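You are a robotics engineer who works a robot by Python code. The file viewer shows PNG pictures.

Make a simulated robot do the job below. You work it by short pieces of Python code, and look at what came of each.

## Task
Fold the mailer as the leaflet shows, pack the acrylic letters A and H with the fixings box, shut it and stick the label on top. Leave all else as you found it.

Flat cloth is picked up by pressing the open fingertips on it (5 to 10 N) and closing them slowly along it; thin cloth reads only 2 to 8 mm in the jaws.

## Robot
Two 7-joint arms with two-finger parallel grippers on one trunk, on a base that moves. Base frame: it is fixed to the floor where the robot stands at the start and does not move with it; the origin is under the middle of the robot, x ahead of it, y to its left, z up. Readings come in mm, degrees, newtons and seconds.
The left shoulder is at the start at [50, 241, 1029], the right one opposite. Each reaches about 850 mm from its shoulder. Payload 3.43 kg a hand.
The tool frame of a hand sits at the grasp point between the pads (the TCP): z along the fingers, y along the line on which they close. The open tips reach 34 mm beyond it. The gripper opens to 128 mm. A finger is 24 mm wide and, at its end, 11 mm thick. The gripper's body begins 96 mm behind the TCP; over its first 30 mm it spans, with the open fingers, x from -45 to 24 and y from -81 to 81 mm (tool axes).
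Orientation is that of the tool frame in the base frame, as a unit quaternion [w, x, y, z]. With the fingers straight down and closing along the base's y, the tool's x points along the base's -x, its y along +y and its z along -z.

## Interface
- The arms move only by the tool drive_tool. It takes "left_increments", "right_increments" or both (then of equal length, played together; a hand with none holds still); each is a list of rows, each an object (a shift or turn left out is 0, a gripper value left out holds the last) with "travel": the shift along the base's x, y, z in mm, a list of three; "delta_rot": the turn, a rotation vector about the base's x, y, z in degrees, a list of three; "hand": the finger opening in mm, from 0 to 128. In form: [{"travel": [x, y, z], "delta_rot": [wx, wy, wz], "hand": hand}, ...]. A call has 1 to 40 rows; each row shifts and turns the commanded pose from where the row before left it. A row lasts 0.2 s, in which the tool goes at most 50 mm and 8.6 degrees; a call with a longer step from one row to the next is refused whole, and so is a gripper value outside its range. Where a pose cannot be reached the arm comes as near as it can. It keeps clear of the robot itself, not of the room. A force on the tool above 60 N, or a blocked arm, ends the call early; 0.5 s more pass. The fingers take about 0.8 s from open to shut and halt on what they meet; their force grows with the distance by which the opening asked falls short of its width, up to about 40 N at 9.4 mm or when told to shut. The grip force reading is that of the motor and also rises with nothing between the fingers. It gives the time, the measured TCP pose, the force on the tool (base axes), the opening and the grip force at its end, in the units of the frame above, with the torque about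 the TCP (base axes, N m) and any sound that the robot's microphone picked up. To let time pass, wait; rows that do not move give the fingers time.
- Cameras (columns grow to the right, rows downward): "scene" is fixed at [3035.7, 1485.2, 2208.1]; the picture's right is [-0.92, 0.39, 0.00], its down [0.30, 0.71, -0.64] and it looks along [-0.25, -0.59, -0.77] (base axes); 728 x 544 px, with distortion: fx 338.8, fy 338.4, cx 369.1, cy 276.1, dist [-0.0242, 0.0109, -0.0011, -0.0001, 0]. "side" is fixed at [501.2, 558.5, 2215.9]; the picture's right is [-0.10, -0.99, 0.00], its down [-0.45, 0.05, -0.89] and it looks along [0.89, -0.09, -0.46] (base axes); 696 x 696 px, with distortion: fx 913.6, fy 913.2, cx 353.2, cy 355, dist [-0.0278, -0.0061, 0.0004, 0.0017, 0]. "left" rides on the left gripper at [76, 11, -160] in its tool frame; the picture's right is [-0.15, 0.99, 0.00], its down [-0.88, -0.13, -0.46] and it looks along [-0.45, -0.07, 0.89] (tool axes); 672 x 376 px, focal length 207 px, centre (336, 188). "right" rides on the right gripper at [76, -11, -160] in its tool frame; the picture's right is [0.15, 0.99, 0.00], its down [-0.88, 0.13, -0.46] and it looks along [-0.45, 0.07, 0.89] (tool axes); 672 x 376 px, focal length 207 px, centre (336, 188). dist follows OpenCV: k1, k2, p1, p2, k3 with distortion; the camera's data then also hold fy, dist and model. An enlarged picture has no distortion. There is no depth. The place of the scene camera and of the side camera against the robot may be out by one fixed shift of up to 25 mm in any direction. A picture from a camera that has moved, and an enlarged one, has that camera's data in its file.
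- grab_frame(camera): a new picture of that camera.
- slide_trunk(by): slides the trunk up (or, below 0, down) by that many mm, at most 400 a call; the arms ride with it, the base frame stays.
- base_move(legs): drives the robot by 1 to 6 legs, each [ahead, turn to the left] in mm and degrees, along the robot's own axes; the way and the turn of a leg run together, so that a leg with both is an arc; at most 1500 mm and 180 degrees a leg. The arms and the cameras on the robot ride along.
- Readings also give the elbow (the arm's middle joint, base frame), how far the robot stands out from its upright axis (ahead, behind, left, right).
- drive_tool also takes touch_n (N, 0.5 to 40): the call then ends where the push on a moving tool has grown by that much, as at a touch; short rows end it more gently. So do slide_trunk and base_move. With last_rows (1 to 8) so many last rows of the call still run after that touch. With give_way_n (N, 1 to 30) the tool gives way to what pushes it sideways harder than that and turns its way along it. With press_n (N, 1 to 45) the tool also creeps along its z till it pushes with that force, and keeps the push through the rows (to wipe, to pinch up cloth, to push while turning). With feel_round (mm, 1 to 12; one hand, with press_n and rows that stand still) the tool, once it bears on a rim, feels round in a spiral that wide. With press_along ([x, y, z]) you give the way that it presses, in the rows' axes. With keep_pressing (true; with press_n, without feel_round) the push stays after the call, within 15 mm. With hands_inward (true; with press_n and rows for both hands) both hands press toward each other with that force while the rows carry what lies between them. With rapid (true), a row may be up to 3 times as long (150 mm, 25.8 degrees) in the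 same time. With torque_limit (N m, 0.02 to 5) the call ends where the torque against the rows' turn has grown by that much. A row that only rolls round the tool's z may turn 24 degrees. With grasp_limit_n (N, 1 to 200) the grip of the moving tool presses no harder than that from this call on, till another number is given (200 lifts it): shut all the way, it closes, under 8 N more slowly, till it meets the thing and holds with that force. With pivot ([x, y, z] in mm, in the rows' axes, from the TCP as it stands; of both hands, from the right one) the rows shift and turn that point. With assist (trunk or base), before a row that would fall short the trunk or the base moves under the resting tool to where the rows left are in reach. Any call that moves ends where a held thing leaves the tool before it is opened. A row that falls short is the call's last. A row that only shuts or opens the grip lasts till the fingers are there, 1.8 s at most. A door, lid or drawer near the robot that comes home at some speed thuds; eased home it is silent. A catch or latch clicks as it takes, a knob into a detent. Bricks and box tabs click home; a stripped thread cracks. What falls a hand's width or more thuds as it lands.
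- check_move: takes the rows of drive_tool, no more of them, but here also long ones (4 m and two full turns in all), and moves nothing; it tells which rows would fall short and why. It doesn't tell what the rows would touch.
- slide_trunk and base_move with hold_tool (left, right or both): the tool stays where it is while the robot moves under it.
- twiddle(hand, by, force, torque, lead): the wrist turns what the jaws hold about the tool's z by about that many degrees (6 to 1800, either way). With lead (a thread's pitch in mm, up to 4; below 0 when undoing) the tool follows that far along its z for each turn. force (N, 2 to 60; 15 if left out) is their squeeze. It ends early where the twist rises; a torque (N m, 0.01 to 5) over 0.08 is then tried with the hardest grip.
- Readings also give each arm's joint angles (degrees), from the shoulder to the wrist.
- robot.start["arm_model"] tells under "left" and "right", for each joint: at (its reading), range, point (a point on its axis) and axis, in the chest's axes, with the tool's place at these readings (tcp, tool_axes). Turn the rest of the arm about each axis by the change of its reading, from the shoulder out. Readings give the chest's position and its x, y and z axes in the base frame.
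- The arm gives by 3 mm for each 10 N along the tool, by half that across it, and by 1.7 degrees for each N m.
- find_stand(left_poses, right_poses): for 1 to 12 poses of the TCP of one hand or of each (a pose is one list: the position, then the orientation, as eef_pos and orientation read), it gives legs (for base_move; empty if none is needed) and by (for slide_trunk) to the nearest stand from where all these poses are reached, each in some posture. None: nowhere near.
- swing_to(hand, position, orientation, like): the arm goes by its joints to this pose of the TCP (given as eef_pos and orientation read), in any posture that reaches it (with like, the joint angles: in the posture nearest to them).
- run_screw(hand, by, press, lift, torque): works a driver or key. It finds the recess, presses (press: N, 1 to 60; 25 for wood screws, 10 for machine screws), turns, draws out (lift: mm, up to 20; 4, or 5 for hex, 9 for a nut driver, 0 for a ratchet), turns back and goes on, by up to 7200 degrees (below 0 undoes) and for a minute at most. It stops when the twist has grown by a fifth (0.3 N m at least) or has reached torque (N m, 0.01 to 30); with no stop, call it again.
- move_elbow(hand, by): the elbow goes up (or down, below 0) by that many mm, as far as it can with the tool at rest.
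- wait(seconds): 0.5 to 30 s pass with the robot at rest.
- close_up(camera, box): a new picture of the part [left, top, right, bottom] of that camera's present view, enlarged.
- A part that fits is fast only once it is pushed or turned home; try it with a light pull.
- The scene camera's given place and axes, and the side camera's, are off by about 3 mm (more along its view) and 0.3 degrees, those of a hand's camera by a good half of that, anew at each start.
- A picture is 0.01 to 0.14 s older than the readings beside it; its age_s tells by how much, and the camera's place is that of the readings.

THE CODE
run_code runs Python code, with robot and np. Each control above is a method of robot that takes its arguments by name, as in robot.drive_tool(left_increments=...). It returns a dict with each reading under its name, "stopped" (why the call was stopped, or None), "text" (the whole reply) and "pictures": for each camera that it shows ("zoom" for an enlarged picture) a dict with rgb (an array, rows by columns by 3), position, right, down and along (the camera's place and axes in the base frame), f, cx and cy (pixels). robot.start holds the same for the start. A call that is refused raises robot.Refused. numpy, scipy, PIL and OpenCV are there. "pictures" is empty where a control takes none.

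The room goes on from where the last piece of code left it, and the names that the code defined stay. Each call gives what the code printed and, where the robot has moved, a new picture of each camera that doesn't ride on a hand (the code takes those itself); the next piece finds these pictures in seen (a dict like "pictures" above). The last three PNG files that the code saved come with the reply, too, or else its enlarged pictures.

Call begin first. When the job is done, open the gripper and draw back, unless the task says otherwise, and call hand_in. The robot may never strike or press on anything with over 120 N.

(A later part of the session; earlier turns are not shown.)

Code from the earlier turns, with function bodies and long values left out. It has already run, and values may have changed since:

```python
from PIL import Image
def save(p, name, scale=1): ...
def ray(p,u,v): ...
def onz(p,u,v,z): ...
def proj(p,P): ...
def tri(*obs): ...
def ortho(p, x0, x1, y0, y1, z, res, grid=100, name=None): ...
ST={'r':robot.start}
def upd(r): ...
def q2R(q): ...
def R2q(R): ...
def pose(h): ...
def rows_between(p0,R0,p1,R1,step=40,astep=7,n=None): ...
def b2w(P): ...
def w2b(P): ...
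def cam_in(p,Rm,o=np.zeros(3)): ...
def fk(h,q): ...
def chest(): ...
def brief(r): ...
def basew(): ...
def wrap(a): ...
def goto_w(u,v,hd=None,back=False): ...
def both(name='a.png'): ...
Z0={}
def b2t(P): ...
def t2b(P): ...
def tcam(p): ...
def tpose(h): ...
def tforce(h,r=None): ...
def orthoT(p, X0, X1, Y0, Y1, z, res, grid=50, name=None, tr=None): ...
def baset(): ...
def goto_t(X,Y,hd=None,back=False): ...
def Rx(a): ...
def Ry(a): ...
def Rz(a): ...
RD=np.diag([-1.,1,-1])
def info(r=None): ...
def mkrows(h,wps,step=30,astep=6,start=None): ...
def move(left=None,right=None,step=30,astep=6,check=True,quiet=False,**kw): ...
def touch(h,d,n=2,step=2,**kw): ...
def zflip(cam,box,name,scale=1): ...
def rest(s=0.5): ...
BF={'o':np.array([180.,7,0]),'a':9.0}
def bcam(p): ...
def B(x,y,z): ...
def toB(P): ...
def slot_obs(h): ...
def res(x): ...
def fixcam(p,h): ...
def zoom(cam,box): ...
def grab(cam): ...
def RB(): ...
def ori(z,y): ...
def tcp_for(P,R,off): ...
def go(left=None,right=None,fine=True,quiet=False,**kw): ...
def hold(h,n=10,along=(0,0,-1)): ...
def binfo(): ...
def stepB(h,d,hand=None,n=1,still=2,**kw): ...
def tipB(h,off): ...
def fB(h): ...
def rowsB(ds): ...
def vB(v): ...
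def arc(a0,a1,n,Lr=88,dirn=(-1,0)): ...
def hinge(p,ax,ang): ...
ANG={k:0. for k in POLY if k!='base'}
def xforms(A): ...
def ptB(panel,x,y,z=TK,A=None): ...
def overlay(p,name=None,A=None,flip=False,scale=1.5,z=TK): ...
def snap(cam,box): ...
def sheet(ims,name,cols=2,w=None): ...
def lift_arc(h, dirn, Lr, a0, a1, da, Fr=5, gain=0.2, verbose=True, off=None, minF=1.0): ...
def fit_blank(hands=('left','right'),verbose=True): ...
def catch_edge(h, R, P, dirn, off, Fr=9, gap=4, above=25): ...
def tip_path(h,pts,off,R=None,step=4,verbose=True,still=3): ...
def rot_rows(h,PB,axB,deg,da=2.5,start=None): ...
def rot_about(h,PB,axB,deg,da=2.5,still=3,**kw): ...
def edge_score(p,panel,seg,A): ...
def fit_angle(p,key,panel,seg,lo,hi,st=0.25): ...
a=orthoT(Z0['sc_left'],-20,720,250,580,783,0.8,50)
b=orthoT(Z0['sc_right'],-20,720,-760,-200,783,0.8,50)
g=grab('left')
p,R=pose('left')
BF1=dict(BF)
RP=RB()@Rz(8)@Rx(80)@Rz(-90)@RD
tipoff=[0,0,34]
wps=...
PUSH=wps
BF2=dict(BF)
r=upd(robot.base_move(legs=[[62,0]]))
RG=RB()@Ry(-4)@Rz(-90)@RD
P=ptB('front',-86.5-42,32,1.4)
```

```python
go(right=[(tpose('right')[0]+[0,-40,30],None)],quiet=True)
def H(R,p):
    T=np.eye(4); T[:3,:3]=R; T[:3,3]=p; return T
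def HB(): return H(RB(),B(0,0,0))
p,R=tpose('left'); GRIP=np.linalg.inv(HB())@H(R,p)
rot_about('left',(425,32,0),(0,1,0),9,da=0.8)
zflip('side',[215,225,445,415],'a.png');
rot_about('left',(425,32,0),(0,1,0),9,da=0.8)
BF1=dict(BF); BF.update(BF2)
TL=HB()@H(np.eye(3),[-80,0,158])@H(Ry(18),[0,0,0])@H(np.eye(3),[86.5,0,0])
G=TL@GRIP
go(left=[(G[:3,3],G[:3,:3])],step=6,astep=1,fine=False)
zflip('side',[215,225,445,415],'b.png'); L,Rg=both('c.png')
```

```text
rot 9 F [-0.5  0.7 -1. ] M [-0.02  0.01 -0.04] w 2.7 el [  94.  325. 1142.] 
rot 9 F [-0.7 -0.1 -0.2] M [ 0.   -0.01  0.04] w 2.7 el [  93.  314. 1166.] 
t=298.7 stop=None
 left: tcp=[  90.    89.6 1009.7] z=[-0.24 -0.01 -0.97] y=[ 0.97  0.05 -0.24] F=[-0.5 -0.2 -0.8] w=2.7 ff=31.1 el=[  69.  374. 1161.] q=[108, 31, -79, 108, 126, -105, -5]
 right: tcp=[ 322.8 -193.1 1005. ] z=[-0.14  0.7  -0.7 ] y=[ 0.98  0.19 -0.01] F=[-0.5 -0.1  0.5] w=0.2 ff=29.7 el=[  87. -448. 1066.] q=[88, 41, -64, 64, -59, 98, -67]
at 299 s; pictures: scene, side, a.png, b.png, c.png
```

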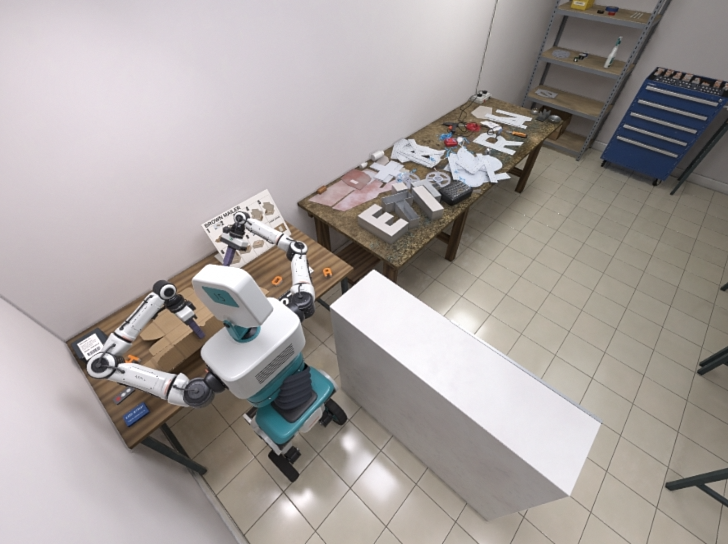

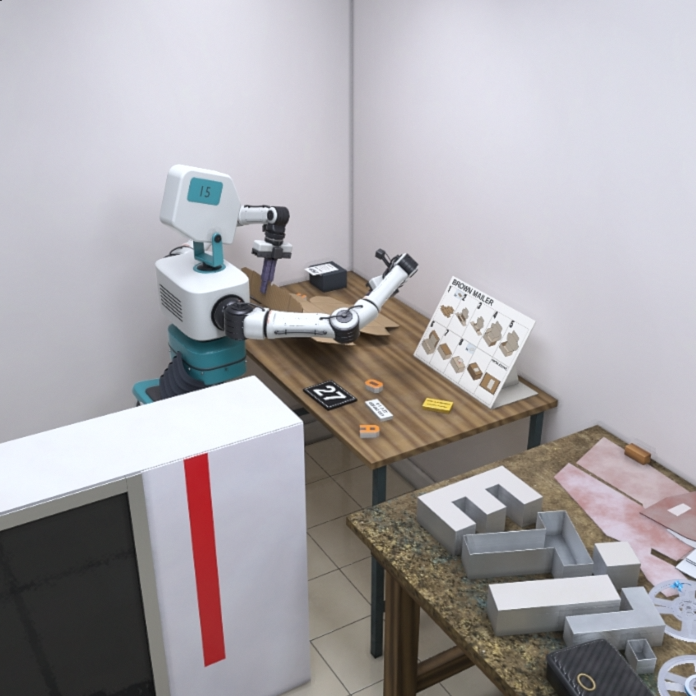

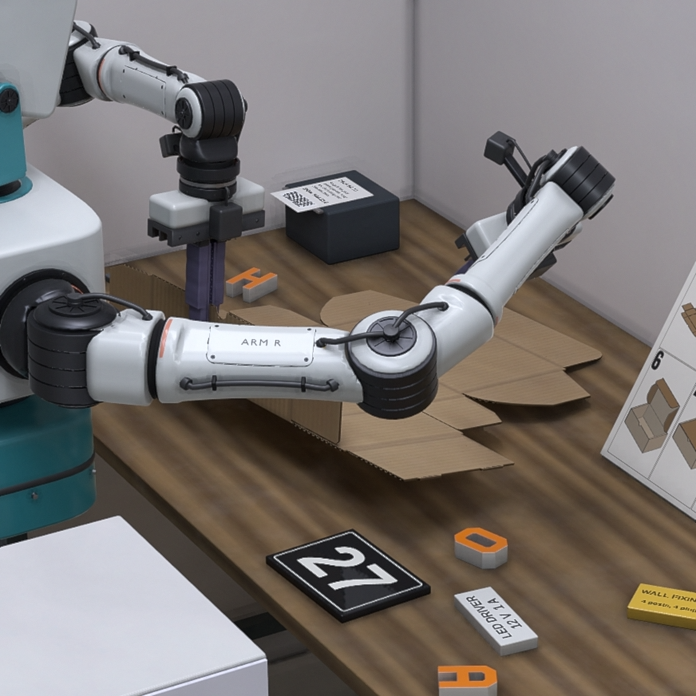

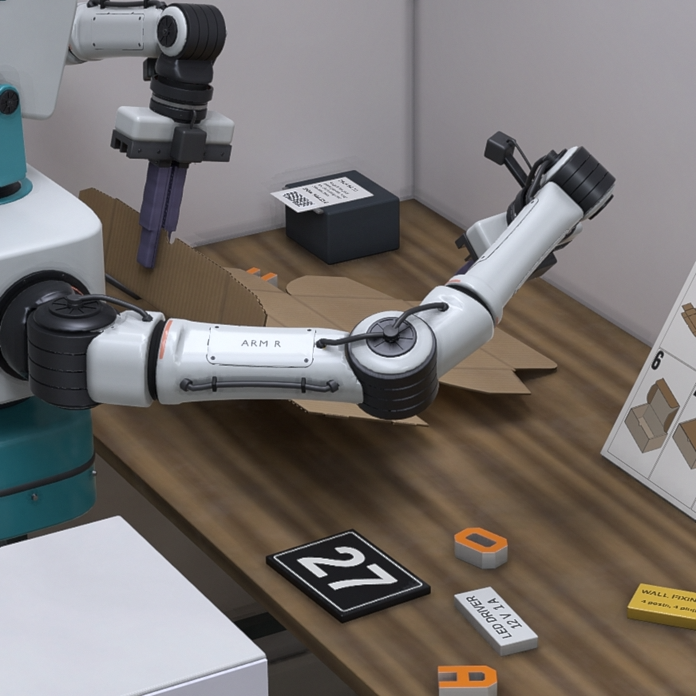

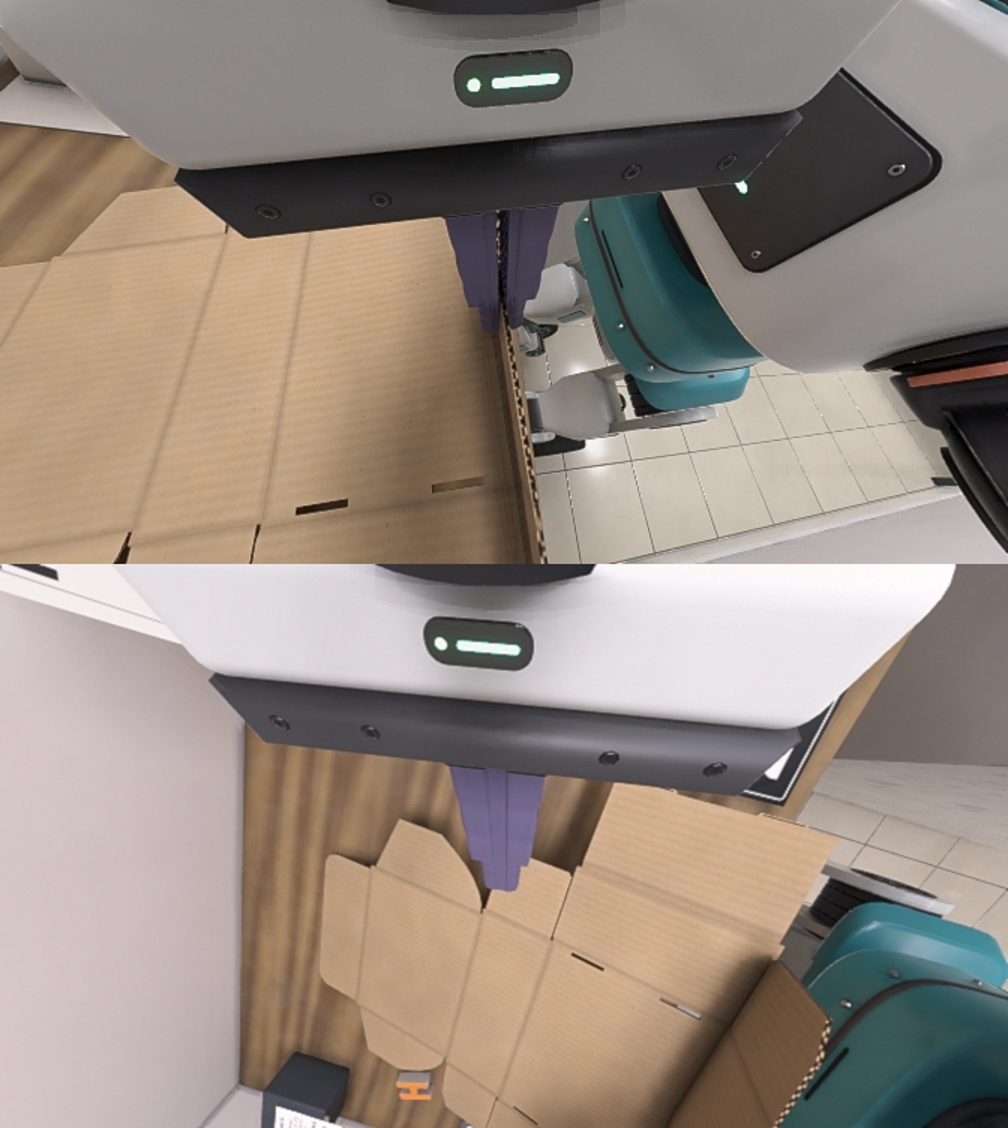

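```python
POSE3={'T':None}
_xf=xforms
def xforms(A):
    T=_xf(A)
    if POSE3['T'] is not None:
        M=np.linalg.inv(HB())@POSE3['T']; T={k:M@v for k,v in T.items()}
    return T
POSE3['T']=TL
go(right=[(tcp_for(B(170,-240,170),RP,tipoff),RP),(tcp_for(B(176,-232,45),RP,tipoff),RP)],step=15,astep=4)
g=zoom('right',[136,0,536,224]); overlay(g,'a.png',flip=True,scale=2)
overlay(zoom('side',[235,245,445,415]),'b.png');
```

```text
t=304.3 stop=None
 left: tcp=[  90.    89.5 1009.7] z=[-0.24 -0.02 -0.97] y=[ 0.97  0.05 -0.24] F=[-0.4 -0.6 -1.3] w=2.7 ff=30.7 el=[  68.  370. 1162.] q=[108, 31, -79, 108, 126, -105, -5]
 right: tcp=[ 343.8 -194.1  831.2] z=[-0.19  0.97 -0.17] y=[0.98 0.2  0.  ] F=[0.  0.  0.3] w=0.2 ff=29.7 el=[ 107. -354.  961.] q=[66, 23, -56, 13, -44, 107, -110]
at 304 s; pictures: scene, side, a.png, b.png
```

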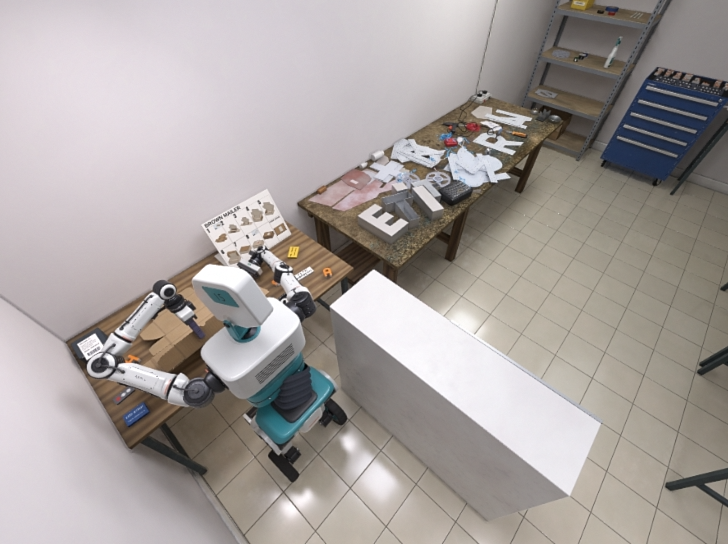

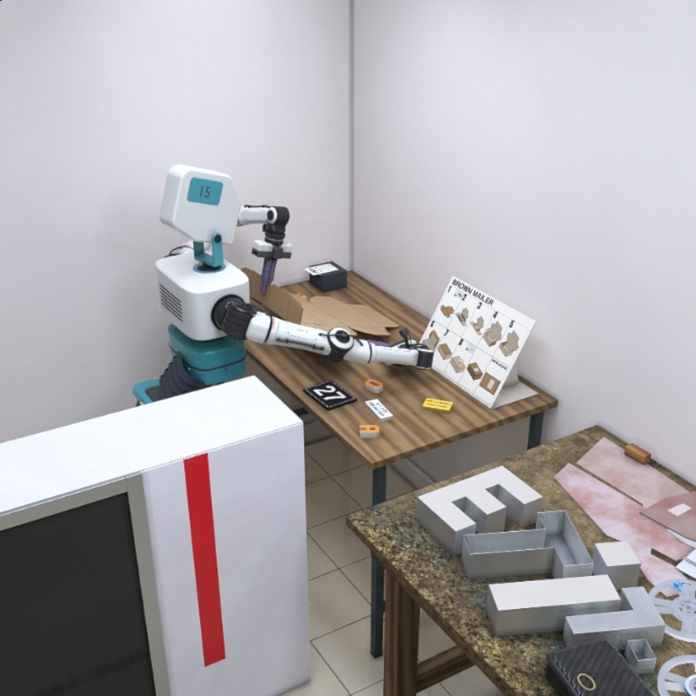

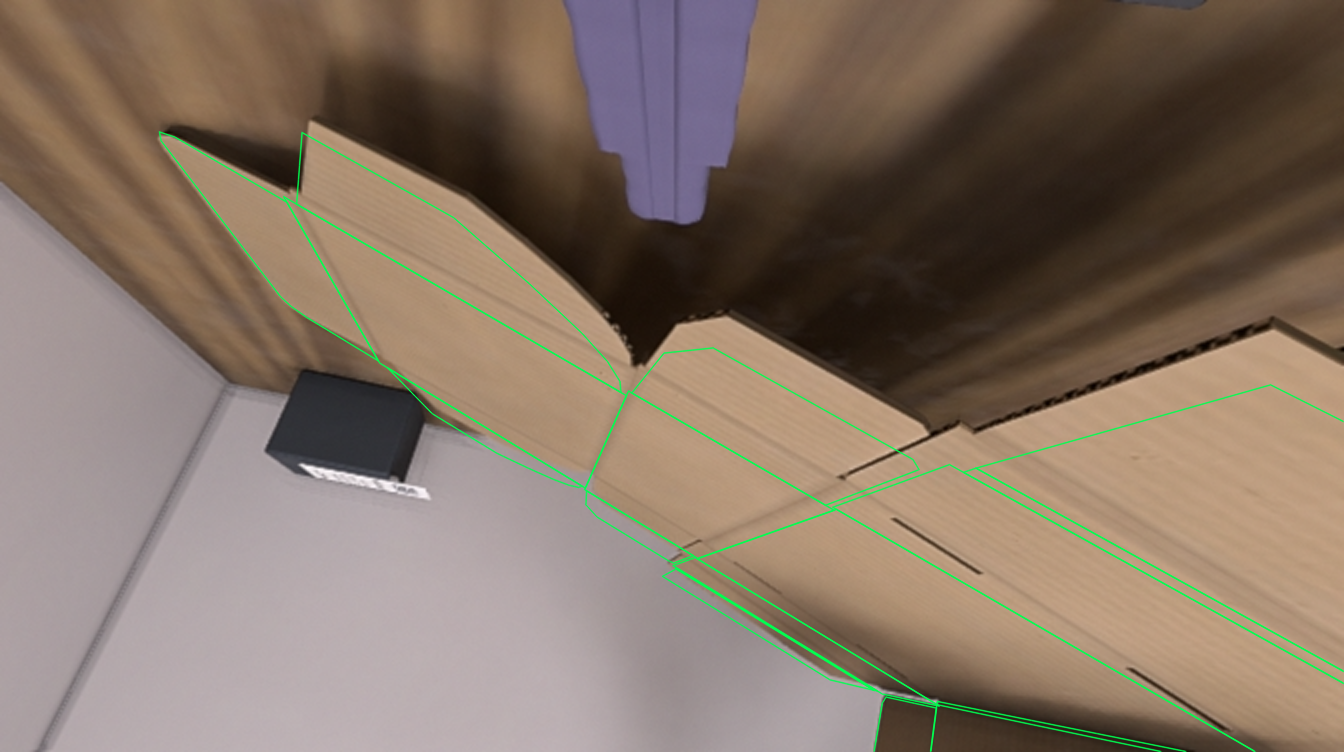

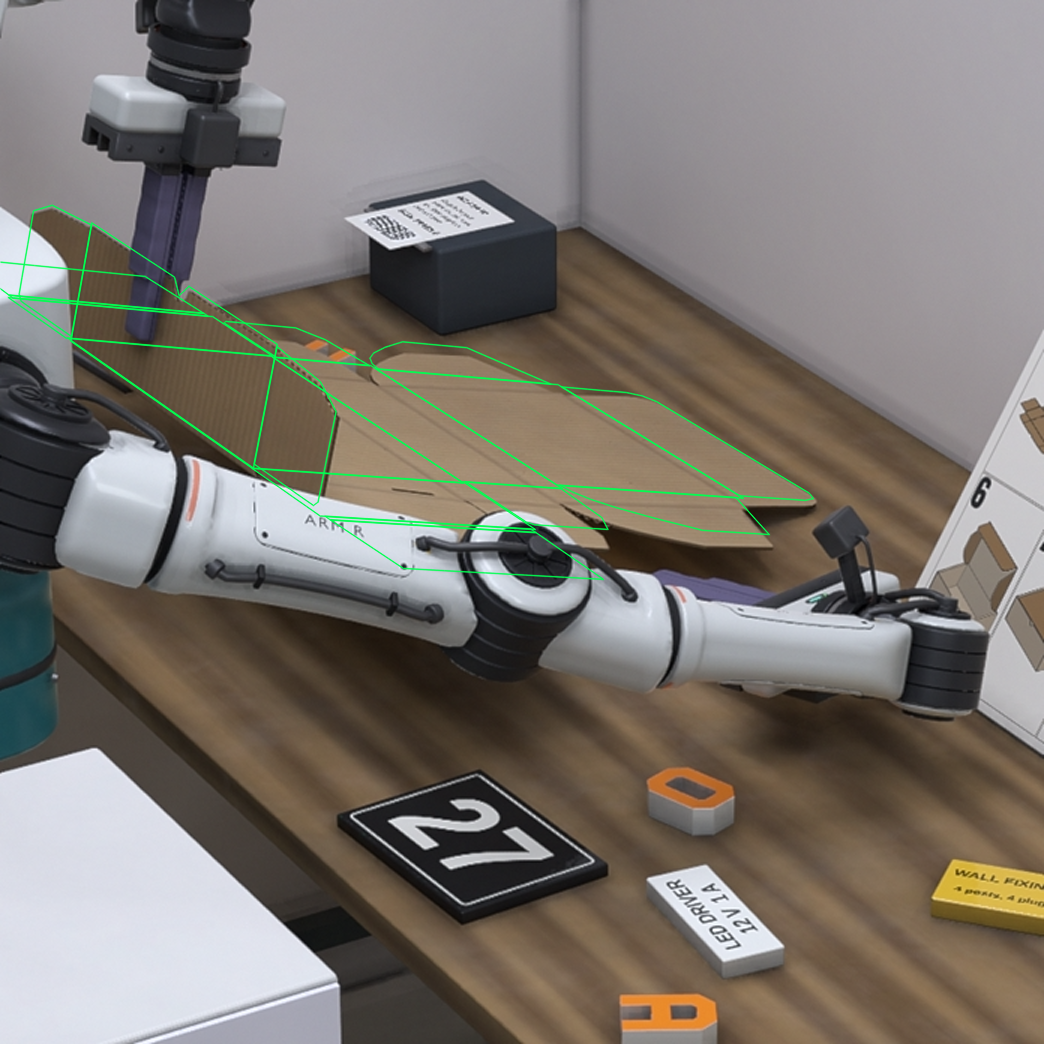

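```python
stepB('left',[0,0,18],n=4)
go(right=[(tcp_for(B(174,-225,41),RP,tipoff),RP),(tcp_for(B(156,-88,41),RP,tipoff),RP)],step=8,quiet=True); binfo()
zflip('right',[136,0,536,224],'a.png',1.5)
# lower the front: blank rests on the finger top (about x=150, z=53) -> rising 12.6 deg toward the lid
def blank_pose(xh,zh,inc): return HB()@H(np.eye(3),[xh,0,zh])@H(Ry(inc),[0,0,0])@H(np.eye(3),[86.5,0,0])
for xh,zh,inc in[(-80,130,15),(-84,90,7),(-86,50,-1),(-86,20,-7),(-86,6,-10)]:
    G=blank_pose(xh,zh,inc)@GRIP
    move(left=[(G[:3,3],G[:3,:3])],step=5,astep=1.2,quiet=True); rest(); print(zh,fB('left'),fB('right'),b2t(ST['r']['left_elbow']).round())
POSE3['T']=blank_pose(xh,zh,inc)
overlay(zoom('side',[235,245,445,415]),'b.png'); overlay(zoom('right',[136,0,536,224]),'c.png',flip=True,scale=1.5);
```

```text
B left tcp [-59.3  31.7 248.2] tip [-67.5  31.6 215.2] F [ 0.3  0.3 -1.7] w 2.7
  B right tcp [ 161.7 -121.3   47.5] tip [157.2 -88.1  41.6] F [-0.9 -0.3 -1.1] w 0.2
130 [-0.12  0.85  1.  ] [-0.18 -0.13 -1.  ] [  62.  381. 1164.]
90 [ 0.53 -0.5   0.  ] [ 0.07 -0.94 -1.2 ] [  58.  387. 1164.]
50 [-0.79  0.87  0.4 ] [ 1.15 -0.38 -0.9 ] [  64.  388. 1157.]
20 [-0.29 -0.75 -0.7 ] [-0.52  0.95 -1.8 ] [  67.  378. 1148.]
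CHECK: left hand would fall short: row 3 (row 3: joint 4 at its end (1 is at the shoulder); short by 5.0 mm and 1.0 degrees; the last pose is in reach with the trunk moved by -50.0 mm; with assist the robot looks for a place from which the rows are in reach)
Traceback (most recent call last):
  File "code40", line 9, in <module>
    move(left=[(G[:3,3],G[:3,:3])],step=5,astep=1.2,quiet=True); rest(); print(zh,fB('left'),fB('right'),b2t(ST['r']['left_elbow']).round())
    ~~~~^^^^^^^^^^^^^^^^^^^^^^^^^^^^^^^^^^^^^^^^^^^^^^^^^^^^^^^
  File "code11", line 36, in move
    if not t.startswith('every row is in reach'): print('CHECK:',t); raise RuntimeError('not in reach')
                                                                     ^^^^^^^^^^^^^^^^^^^^^^^^^^^^^^^^^^
RuntimeError: not in reach
at 322 s; pictures: scene, side, a.png
```

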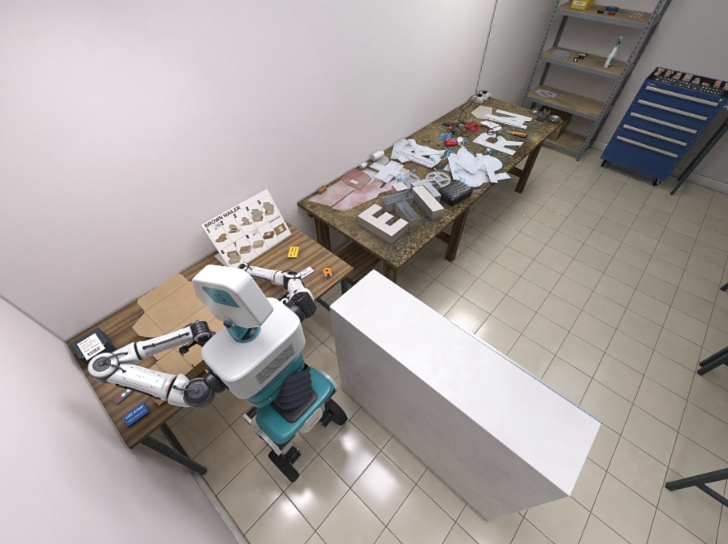

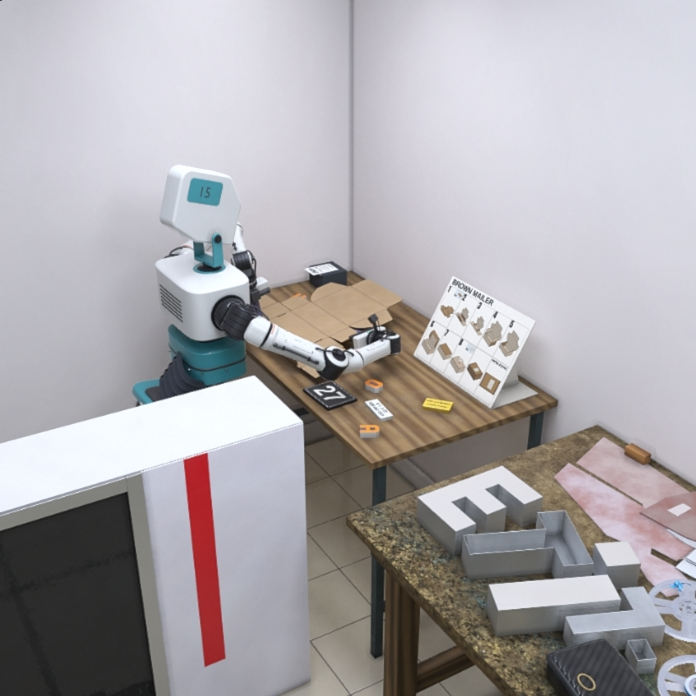

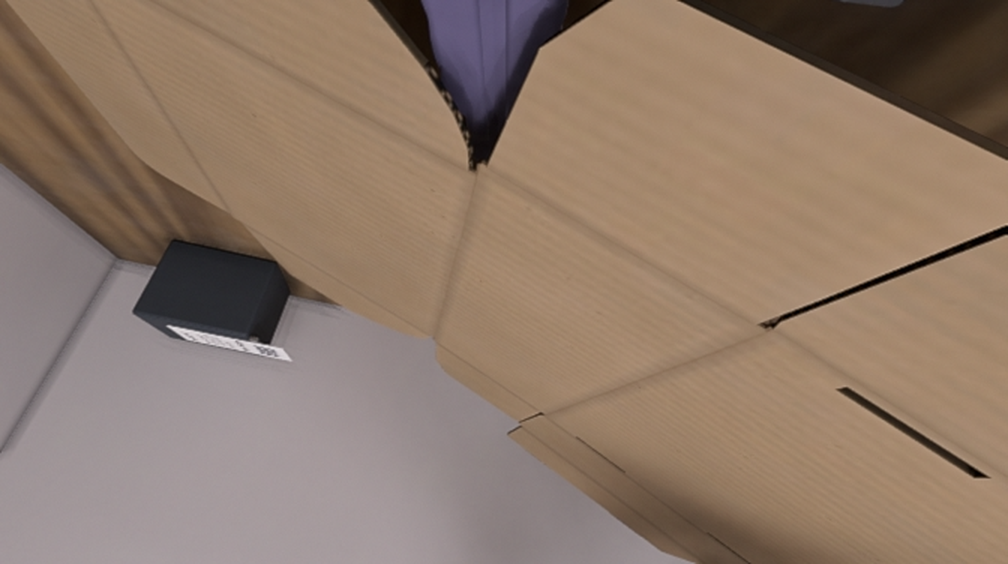

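```python
G=blank_pose(-83,2,-4)@GRIP
move(left=[(G[:3,3],G[:3,:3])],step=3,astep=1,quiet=True); rest(); info(); binfo()
POSE3['T']=blank_pose(-83,2,-12)
overlay(zoom('side',[235,245,445,415]),'a.png'); overlay(zoom('right',[136,0,536,224]),'b.png',flip=True,scale=1.5); overlay(grab('left'),'c.png',flip=True,scale=1.5);
```

```text
t=324.2 stop=None
 left: tcp=[ 57.2  90.5 857.8] z=[ 0.15  0.01 -0.99] y=[0.99 0.05 0.15] F=[-1.   0.5  0.1] w=2.7 ff=31.2 el=[  67.  379. 1137.] q=[105, 33, -97, 140, 91, -83, 17]
 right: tcp=[318.1 -51.7 825.8] z=[-0.19  0.97 -0.18] y=[0.98 0.19 0.01] F=[-0.1 -0.7 -1. ] w=0.2 ff=29.3 el=[  81. -376.  916.] q=[56, 26, -58, 53, -42, 78, -95]
  B left tcp [-91.2  33.3  78.1] tip [-86.2  33.2  44.5] F [-1.   0.5  0.1] w 2.7
  B right tcp [ 162.  -122.3   46.1] tip [157.4 -89.1  40.1] F [-0.2 -0.7 -1. ] w 0.2
at 324 s; pictures: scene, side, a.png, b.png, c.png
```

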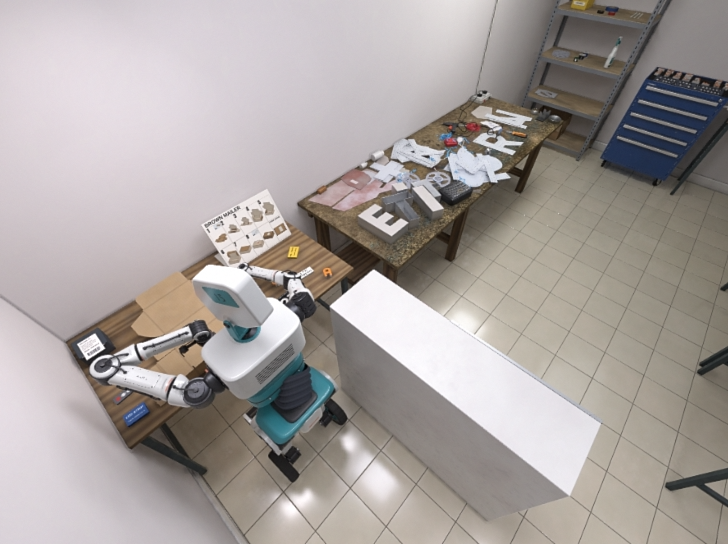

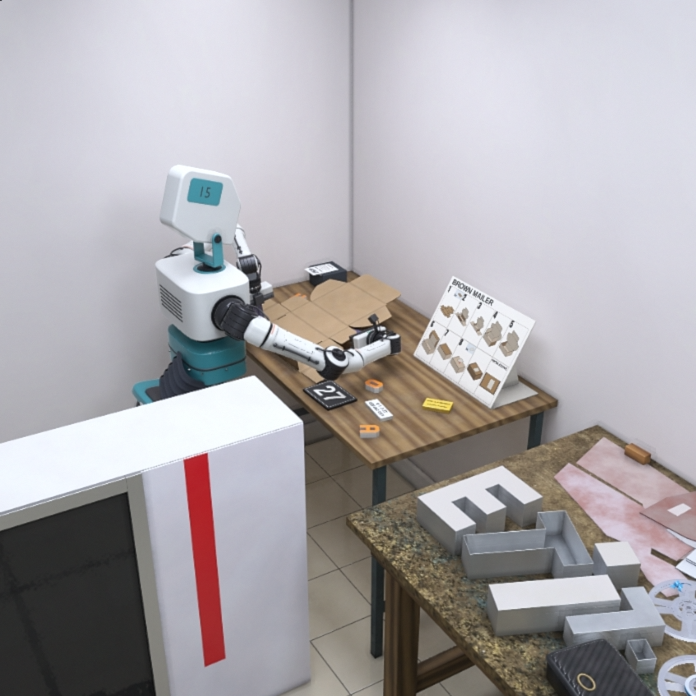

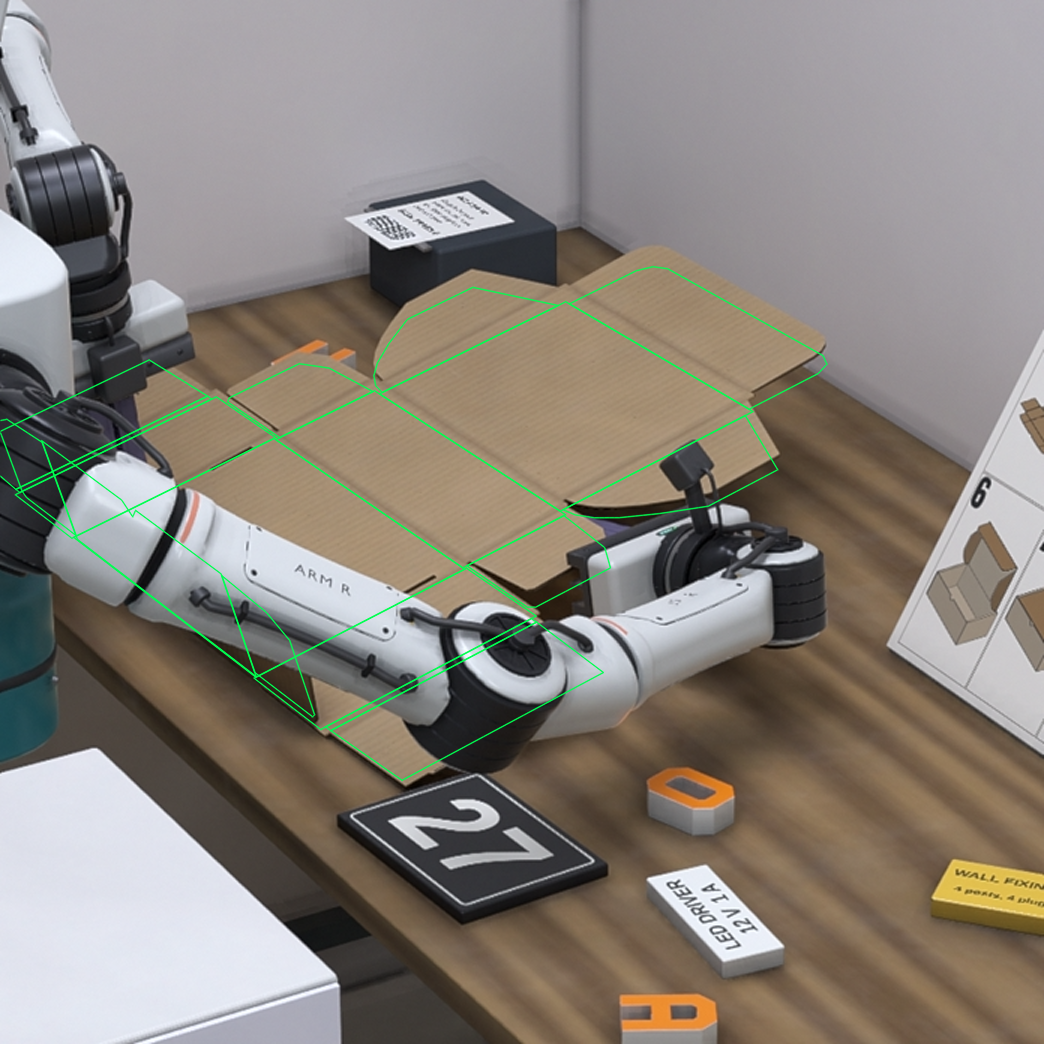

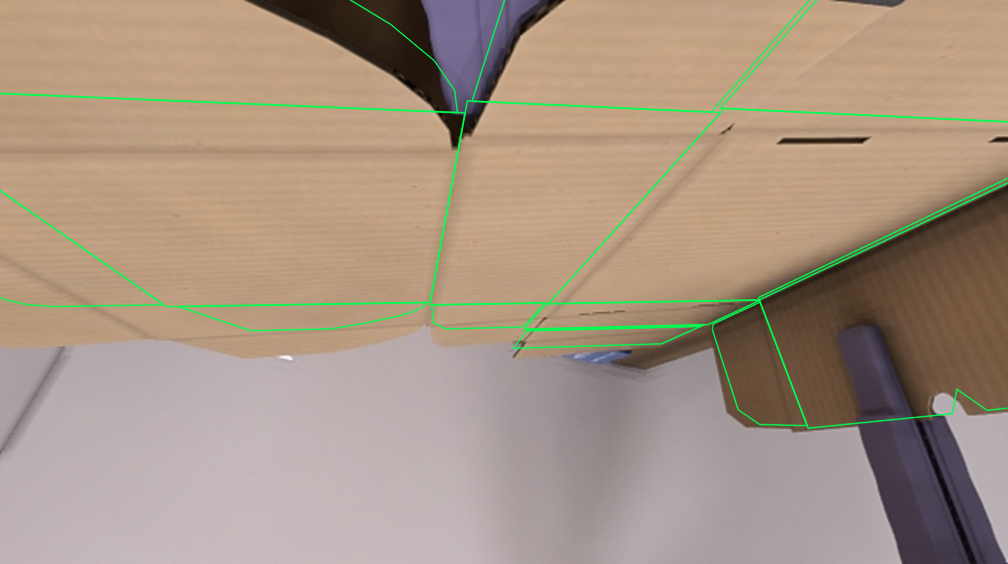

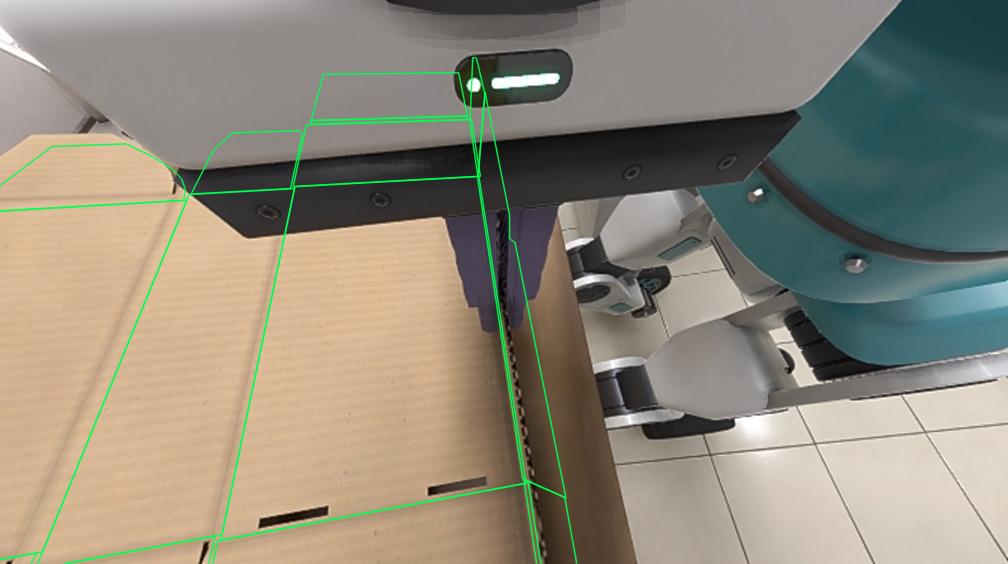

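```python
stepB('right',[-7,0,-2],n=4)
stepB('left',[0,0,0],hand=45,still=5)
p,R=tpose('left')
RV=RB()@Rz(-90)@RD
move(left=[(p-R[:,2]*25+RB()@[6,0,0],None),(B(-78,30,150),RV)],step=10,astep=2,quiet=True)
go(left=[(B(8,0,150),RV,80),(B(8,0,90),RV)],quiet=True)
zflip('right',[136,0,536,224],'a.png',1.5)
for zt in(40,30,20,12,8):
    move(left=[(B(8,0,zt+34),RV)],step=2.5,quiet=True,check=False); rest(); print(zt,fB('left'),fB('right'))
    if fB('left')[2]>12: break
zflip('side',[235,245,445,415],'b.png',1.5); zflip('right',[136,0,536,224],'c.png',1.5)
```

```text
40 [-0.59 -0.26  2.6 ] [ 0.94  0.07 -3.3 ]
30 [0.82 0.47 9.  ] [-0.78 -0.83 -5.8 ]
20 [ 0.7 -0.6 12.3] [ 1.18 -1.19 -8.6 ]
at 338 s; pictures: scene, side, a.png, b.png, c.png
```

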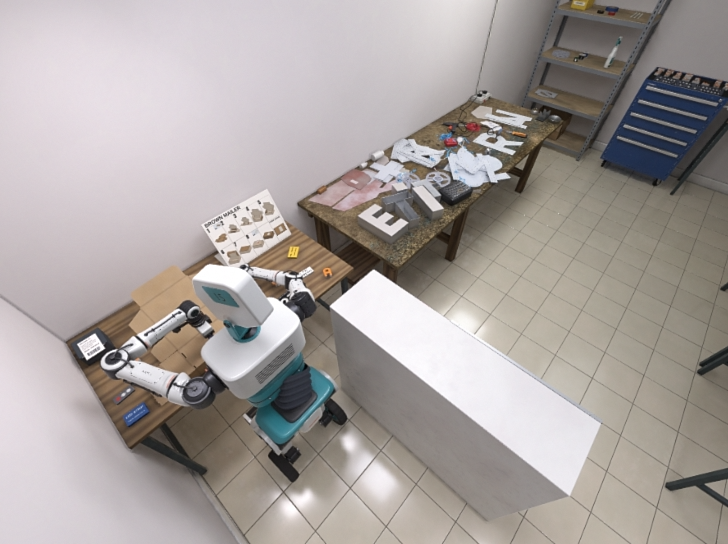

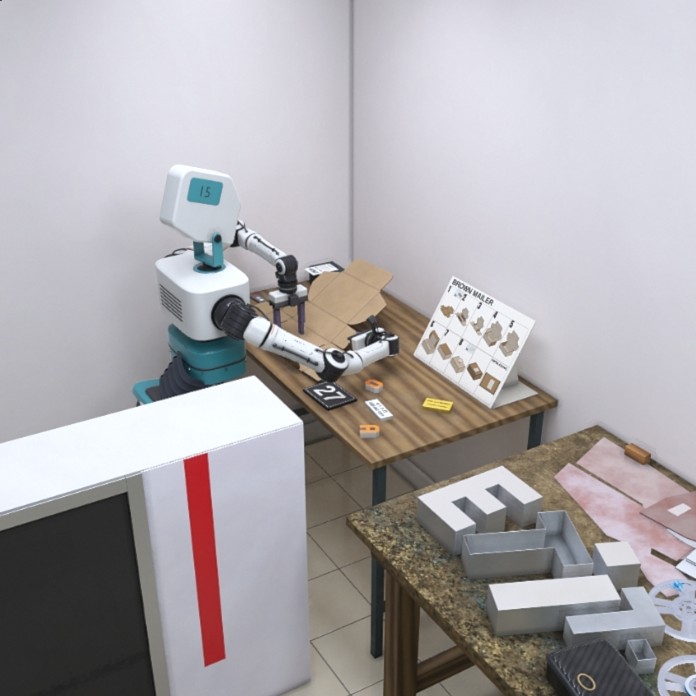

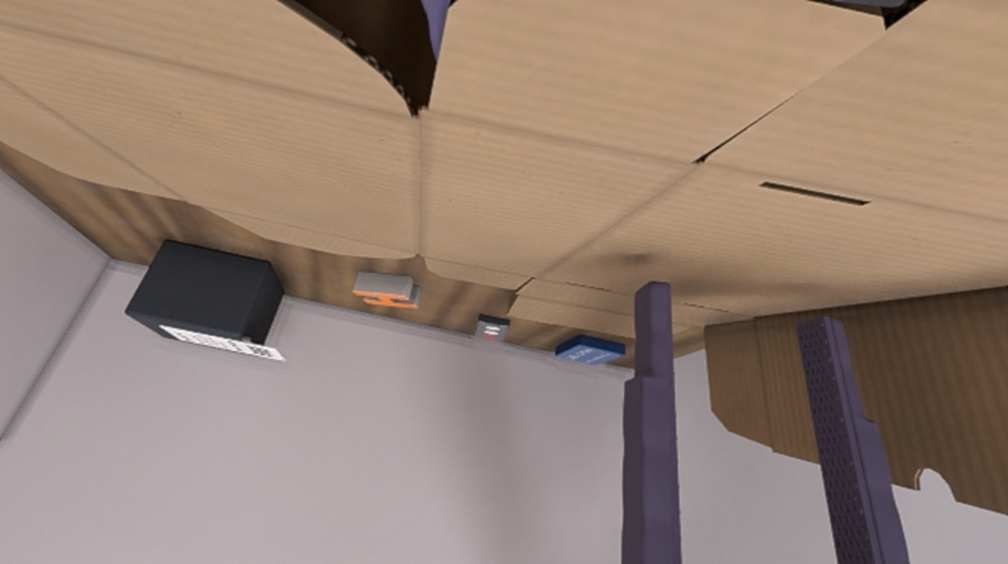

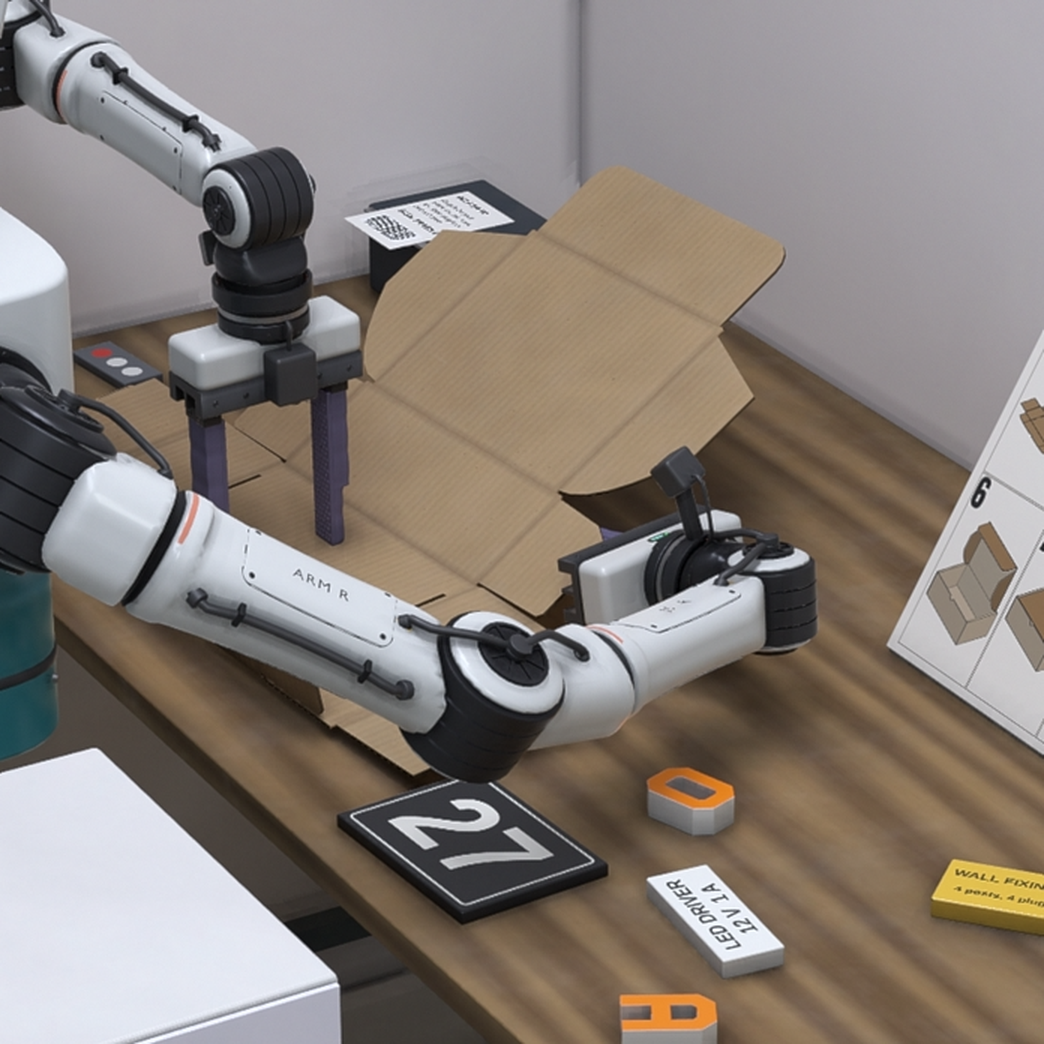

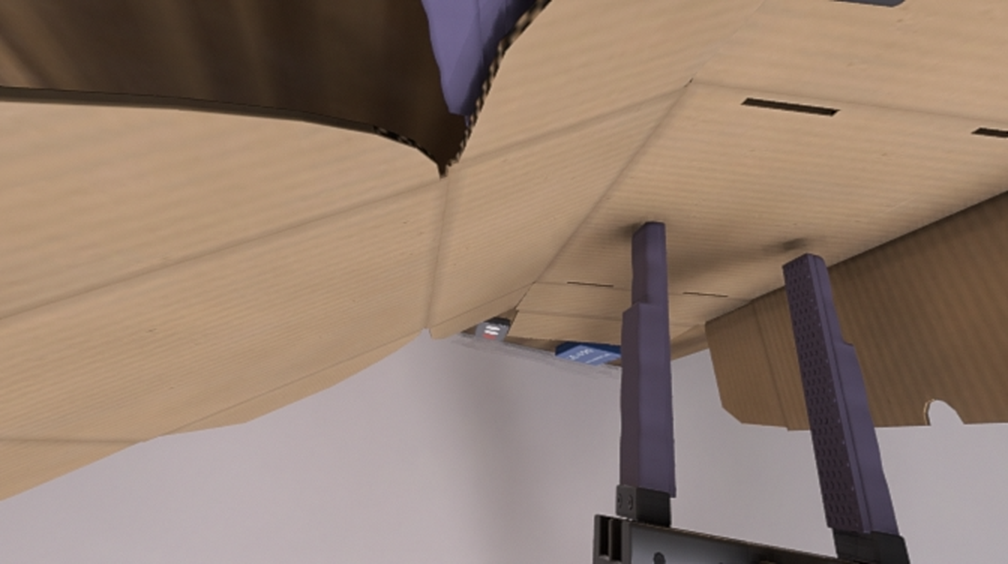

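```python
for i in range(5):
    stepB('left',[0,0,-4],n=2,still=3); print(tipB('left',tipoff),fB('left'),fB('right'))
    if fB('left')[2]>17 or tipB('left',tipoff)[2]<4.5: break
hold('left',20); binfo()
POSE3['T']=None; ANG['back']=42
zflip('side',[235,245,445,415],'a.png',1.5); overlay(zoom('right',[136,0,536,224]),'b.png',flip=True); overlay(grab('left'),'c.png',flip=True);
```

```text
[ 7.9   0.78 16.3 ] [-0.42 -0.8  11.8 ] [ 0.97 -0.74 -7.6 ]
[ 6.94  1.1  12.2 ] [ 0.11 -1.08 10.4 ] [ 1.6  -0.62 -6.9 ]
[6.62 0.17 7.6 ] [-1.19 -1.18  8.4 ] [ 1.55 -0.48 -6.4 ]
[6.91 0.54 4.5 ] [-0.38 -0.93 10.  ] [ 1.72 -1.25 -6.1 ]
[6.16 2.37 3.9 ] [-1.41 -0.95 15.3 ] [ 0.91 -1.5  -4.3 ]
t=344.4 stop=None
 left: tcp=[156.1  64.6 817.6] z=[-0.  0. -1.] y=[ 1.    0.05 -0.  ] F=[-2.   1.2 20.3] w=79.5 ff=0.2 el=[  92.  355. 1096.] q=[96, 27, -100, 111, 93, -81, -6]
 right: tcp=[309.8 -52.4 825.9] z=[-0.19  0.97 -0.17] y=[0.98 0.19 0.01] F=[ 1.7 -1.6 -3.8] w=0.2 ff=29.9 el=[  76. -382.  912.] q=[54, 28, -57, 56, -42, 77, -95]
  B left tcp [ 6.2  2.3 37.9] tip [6.2 2.4 3.9] F [-1.9  1.3 20.3] w 79.5
  B right tcp [ 153.6 -122.6   46.2] tip [149.1 -89.5  40.3] F [ 1.6 -1.6 -3.8] w 0.2
at 344 s; pictures: scene, side, a.png, b.png, c.png
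```

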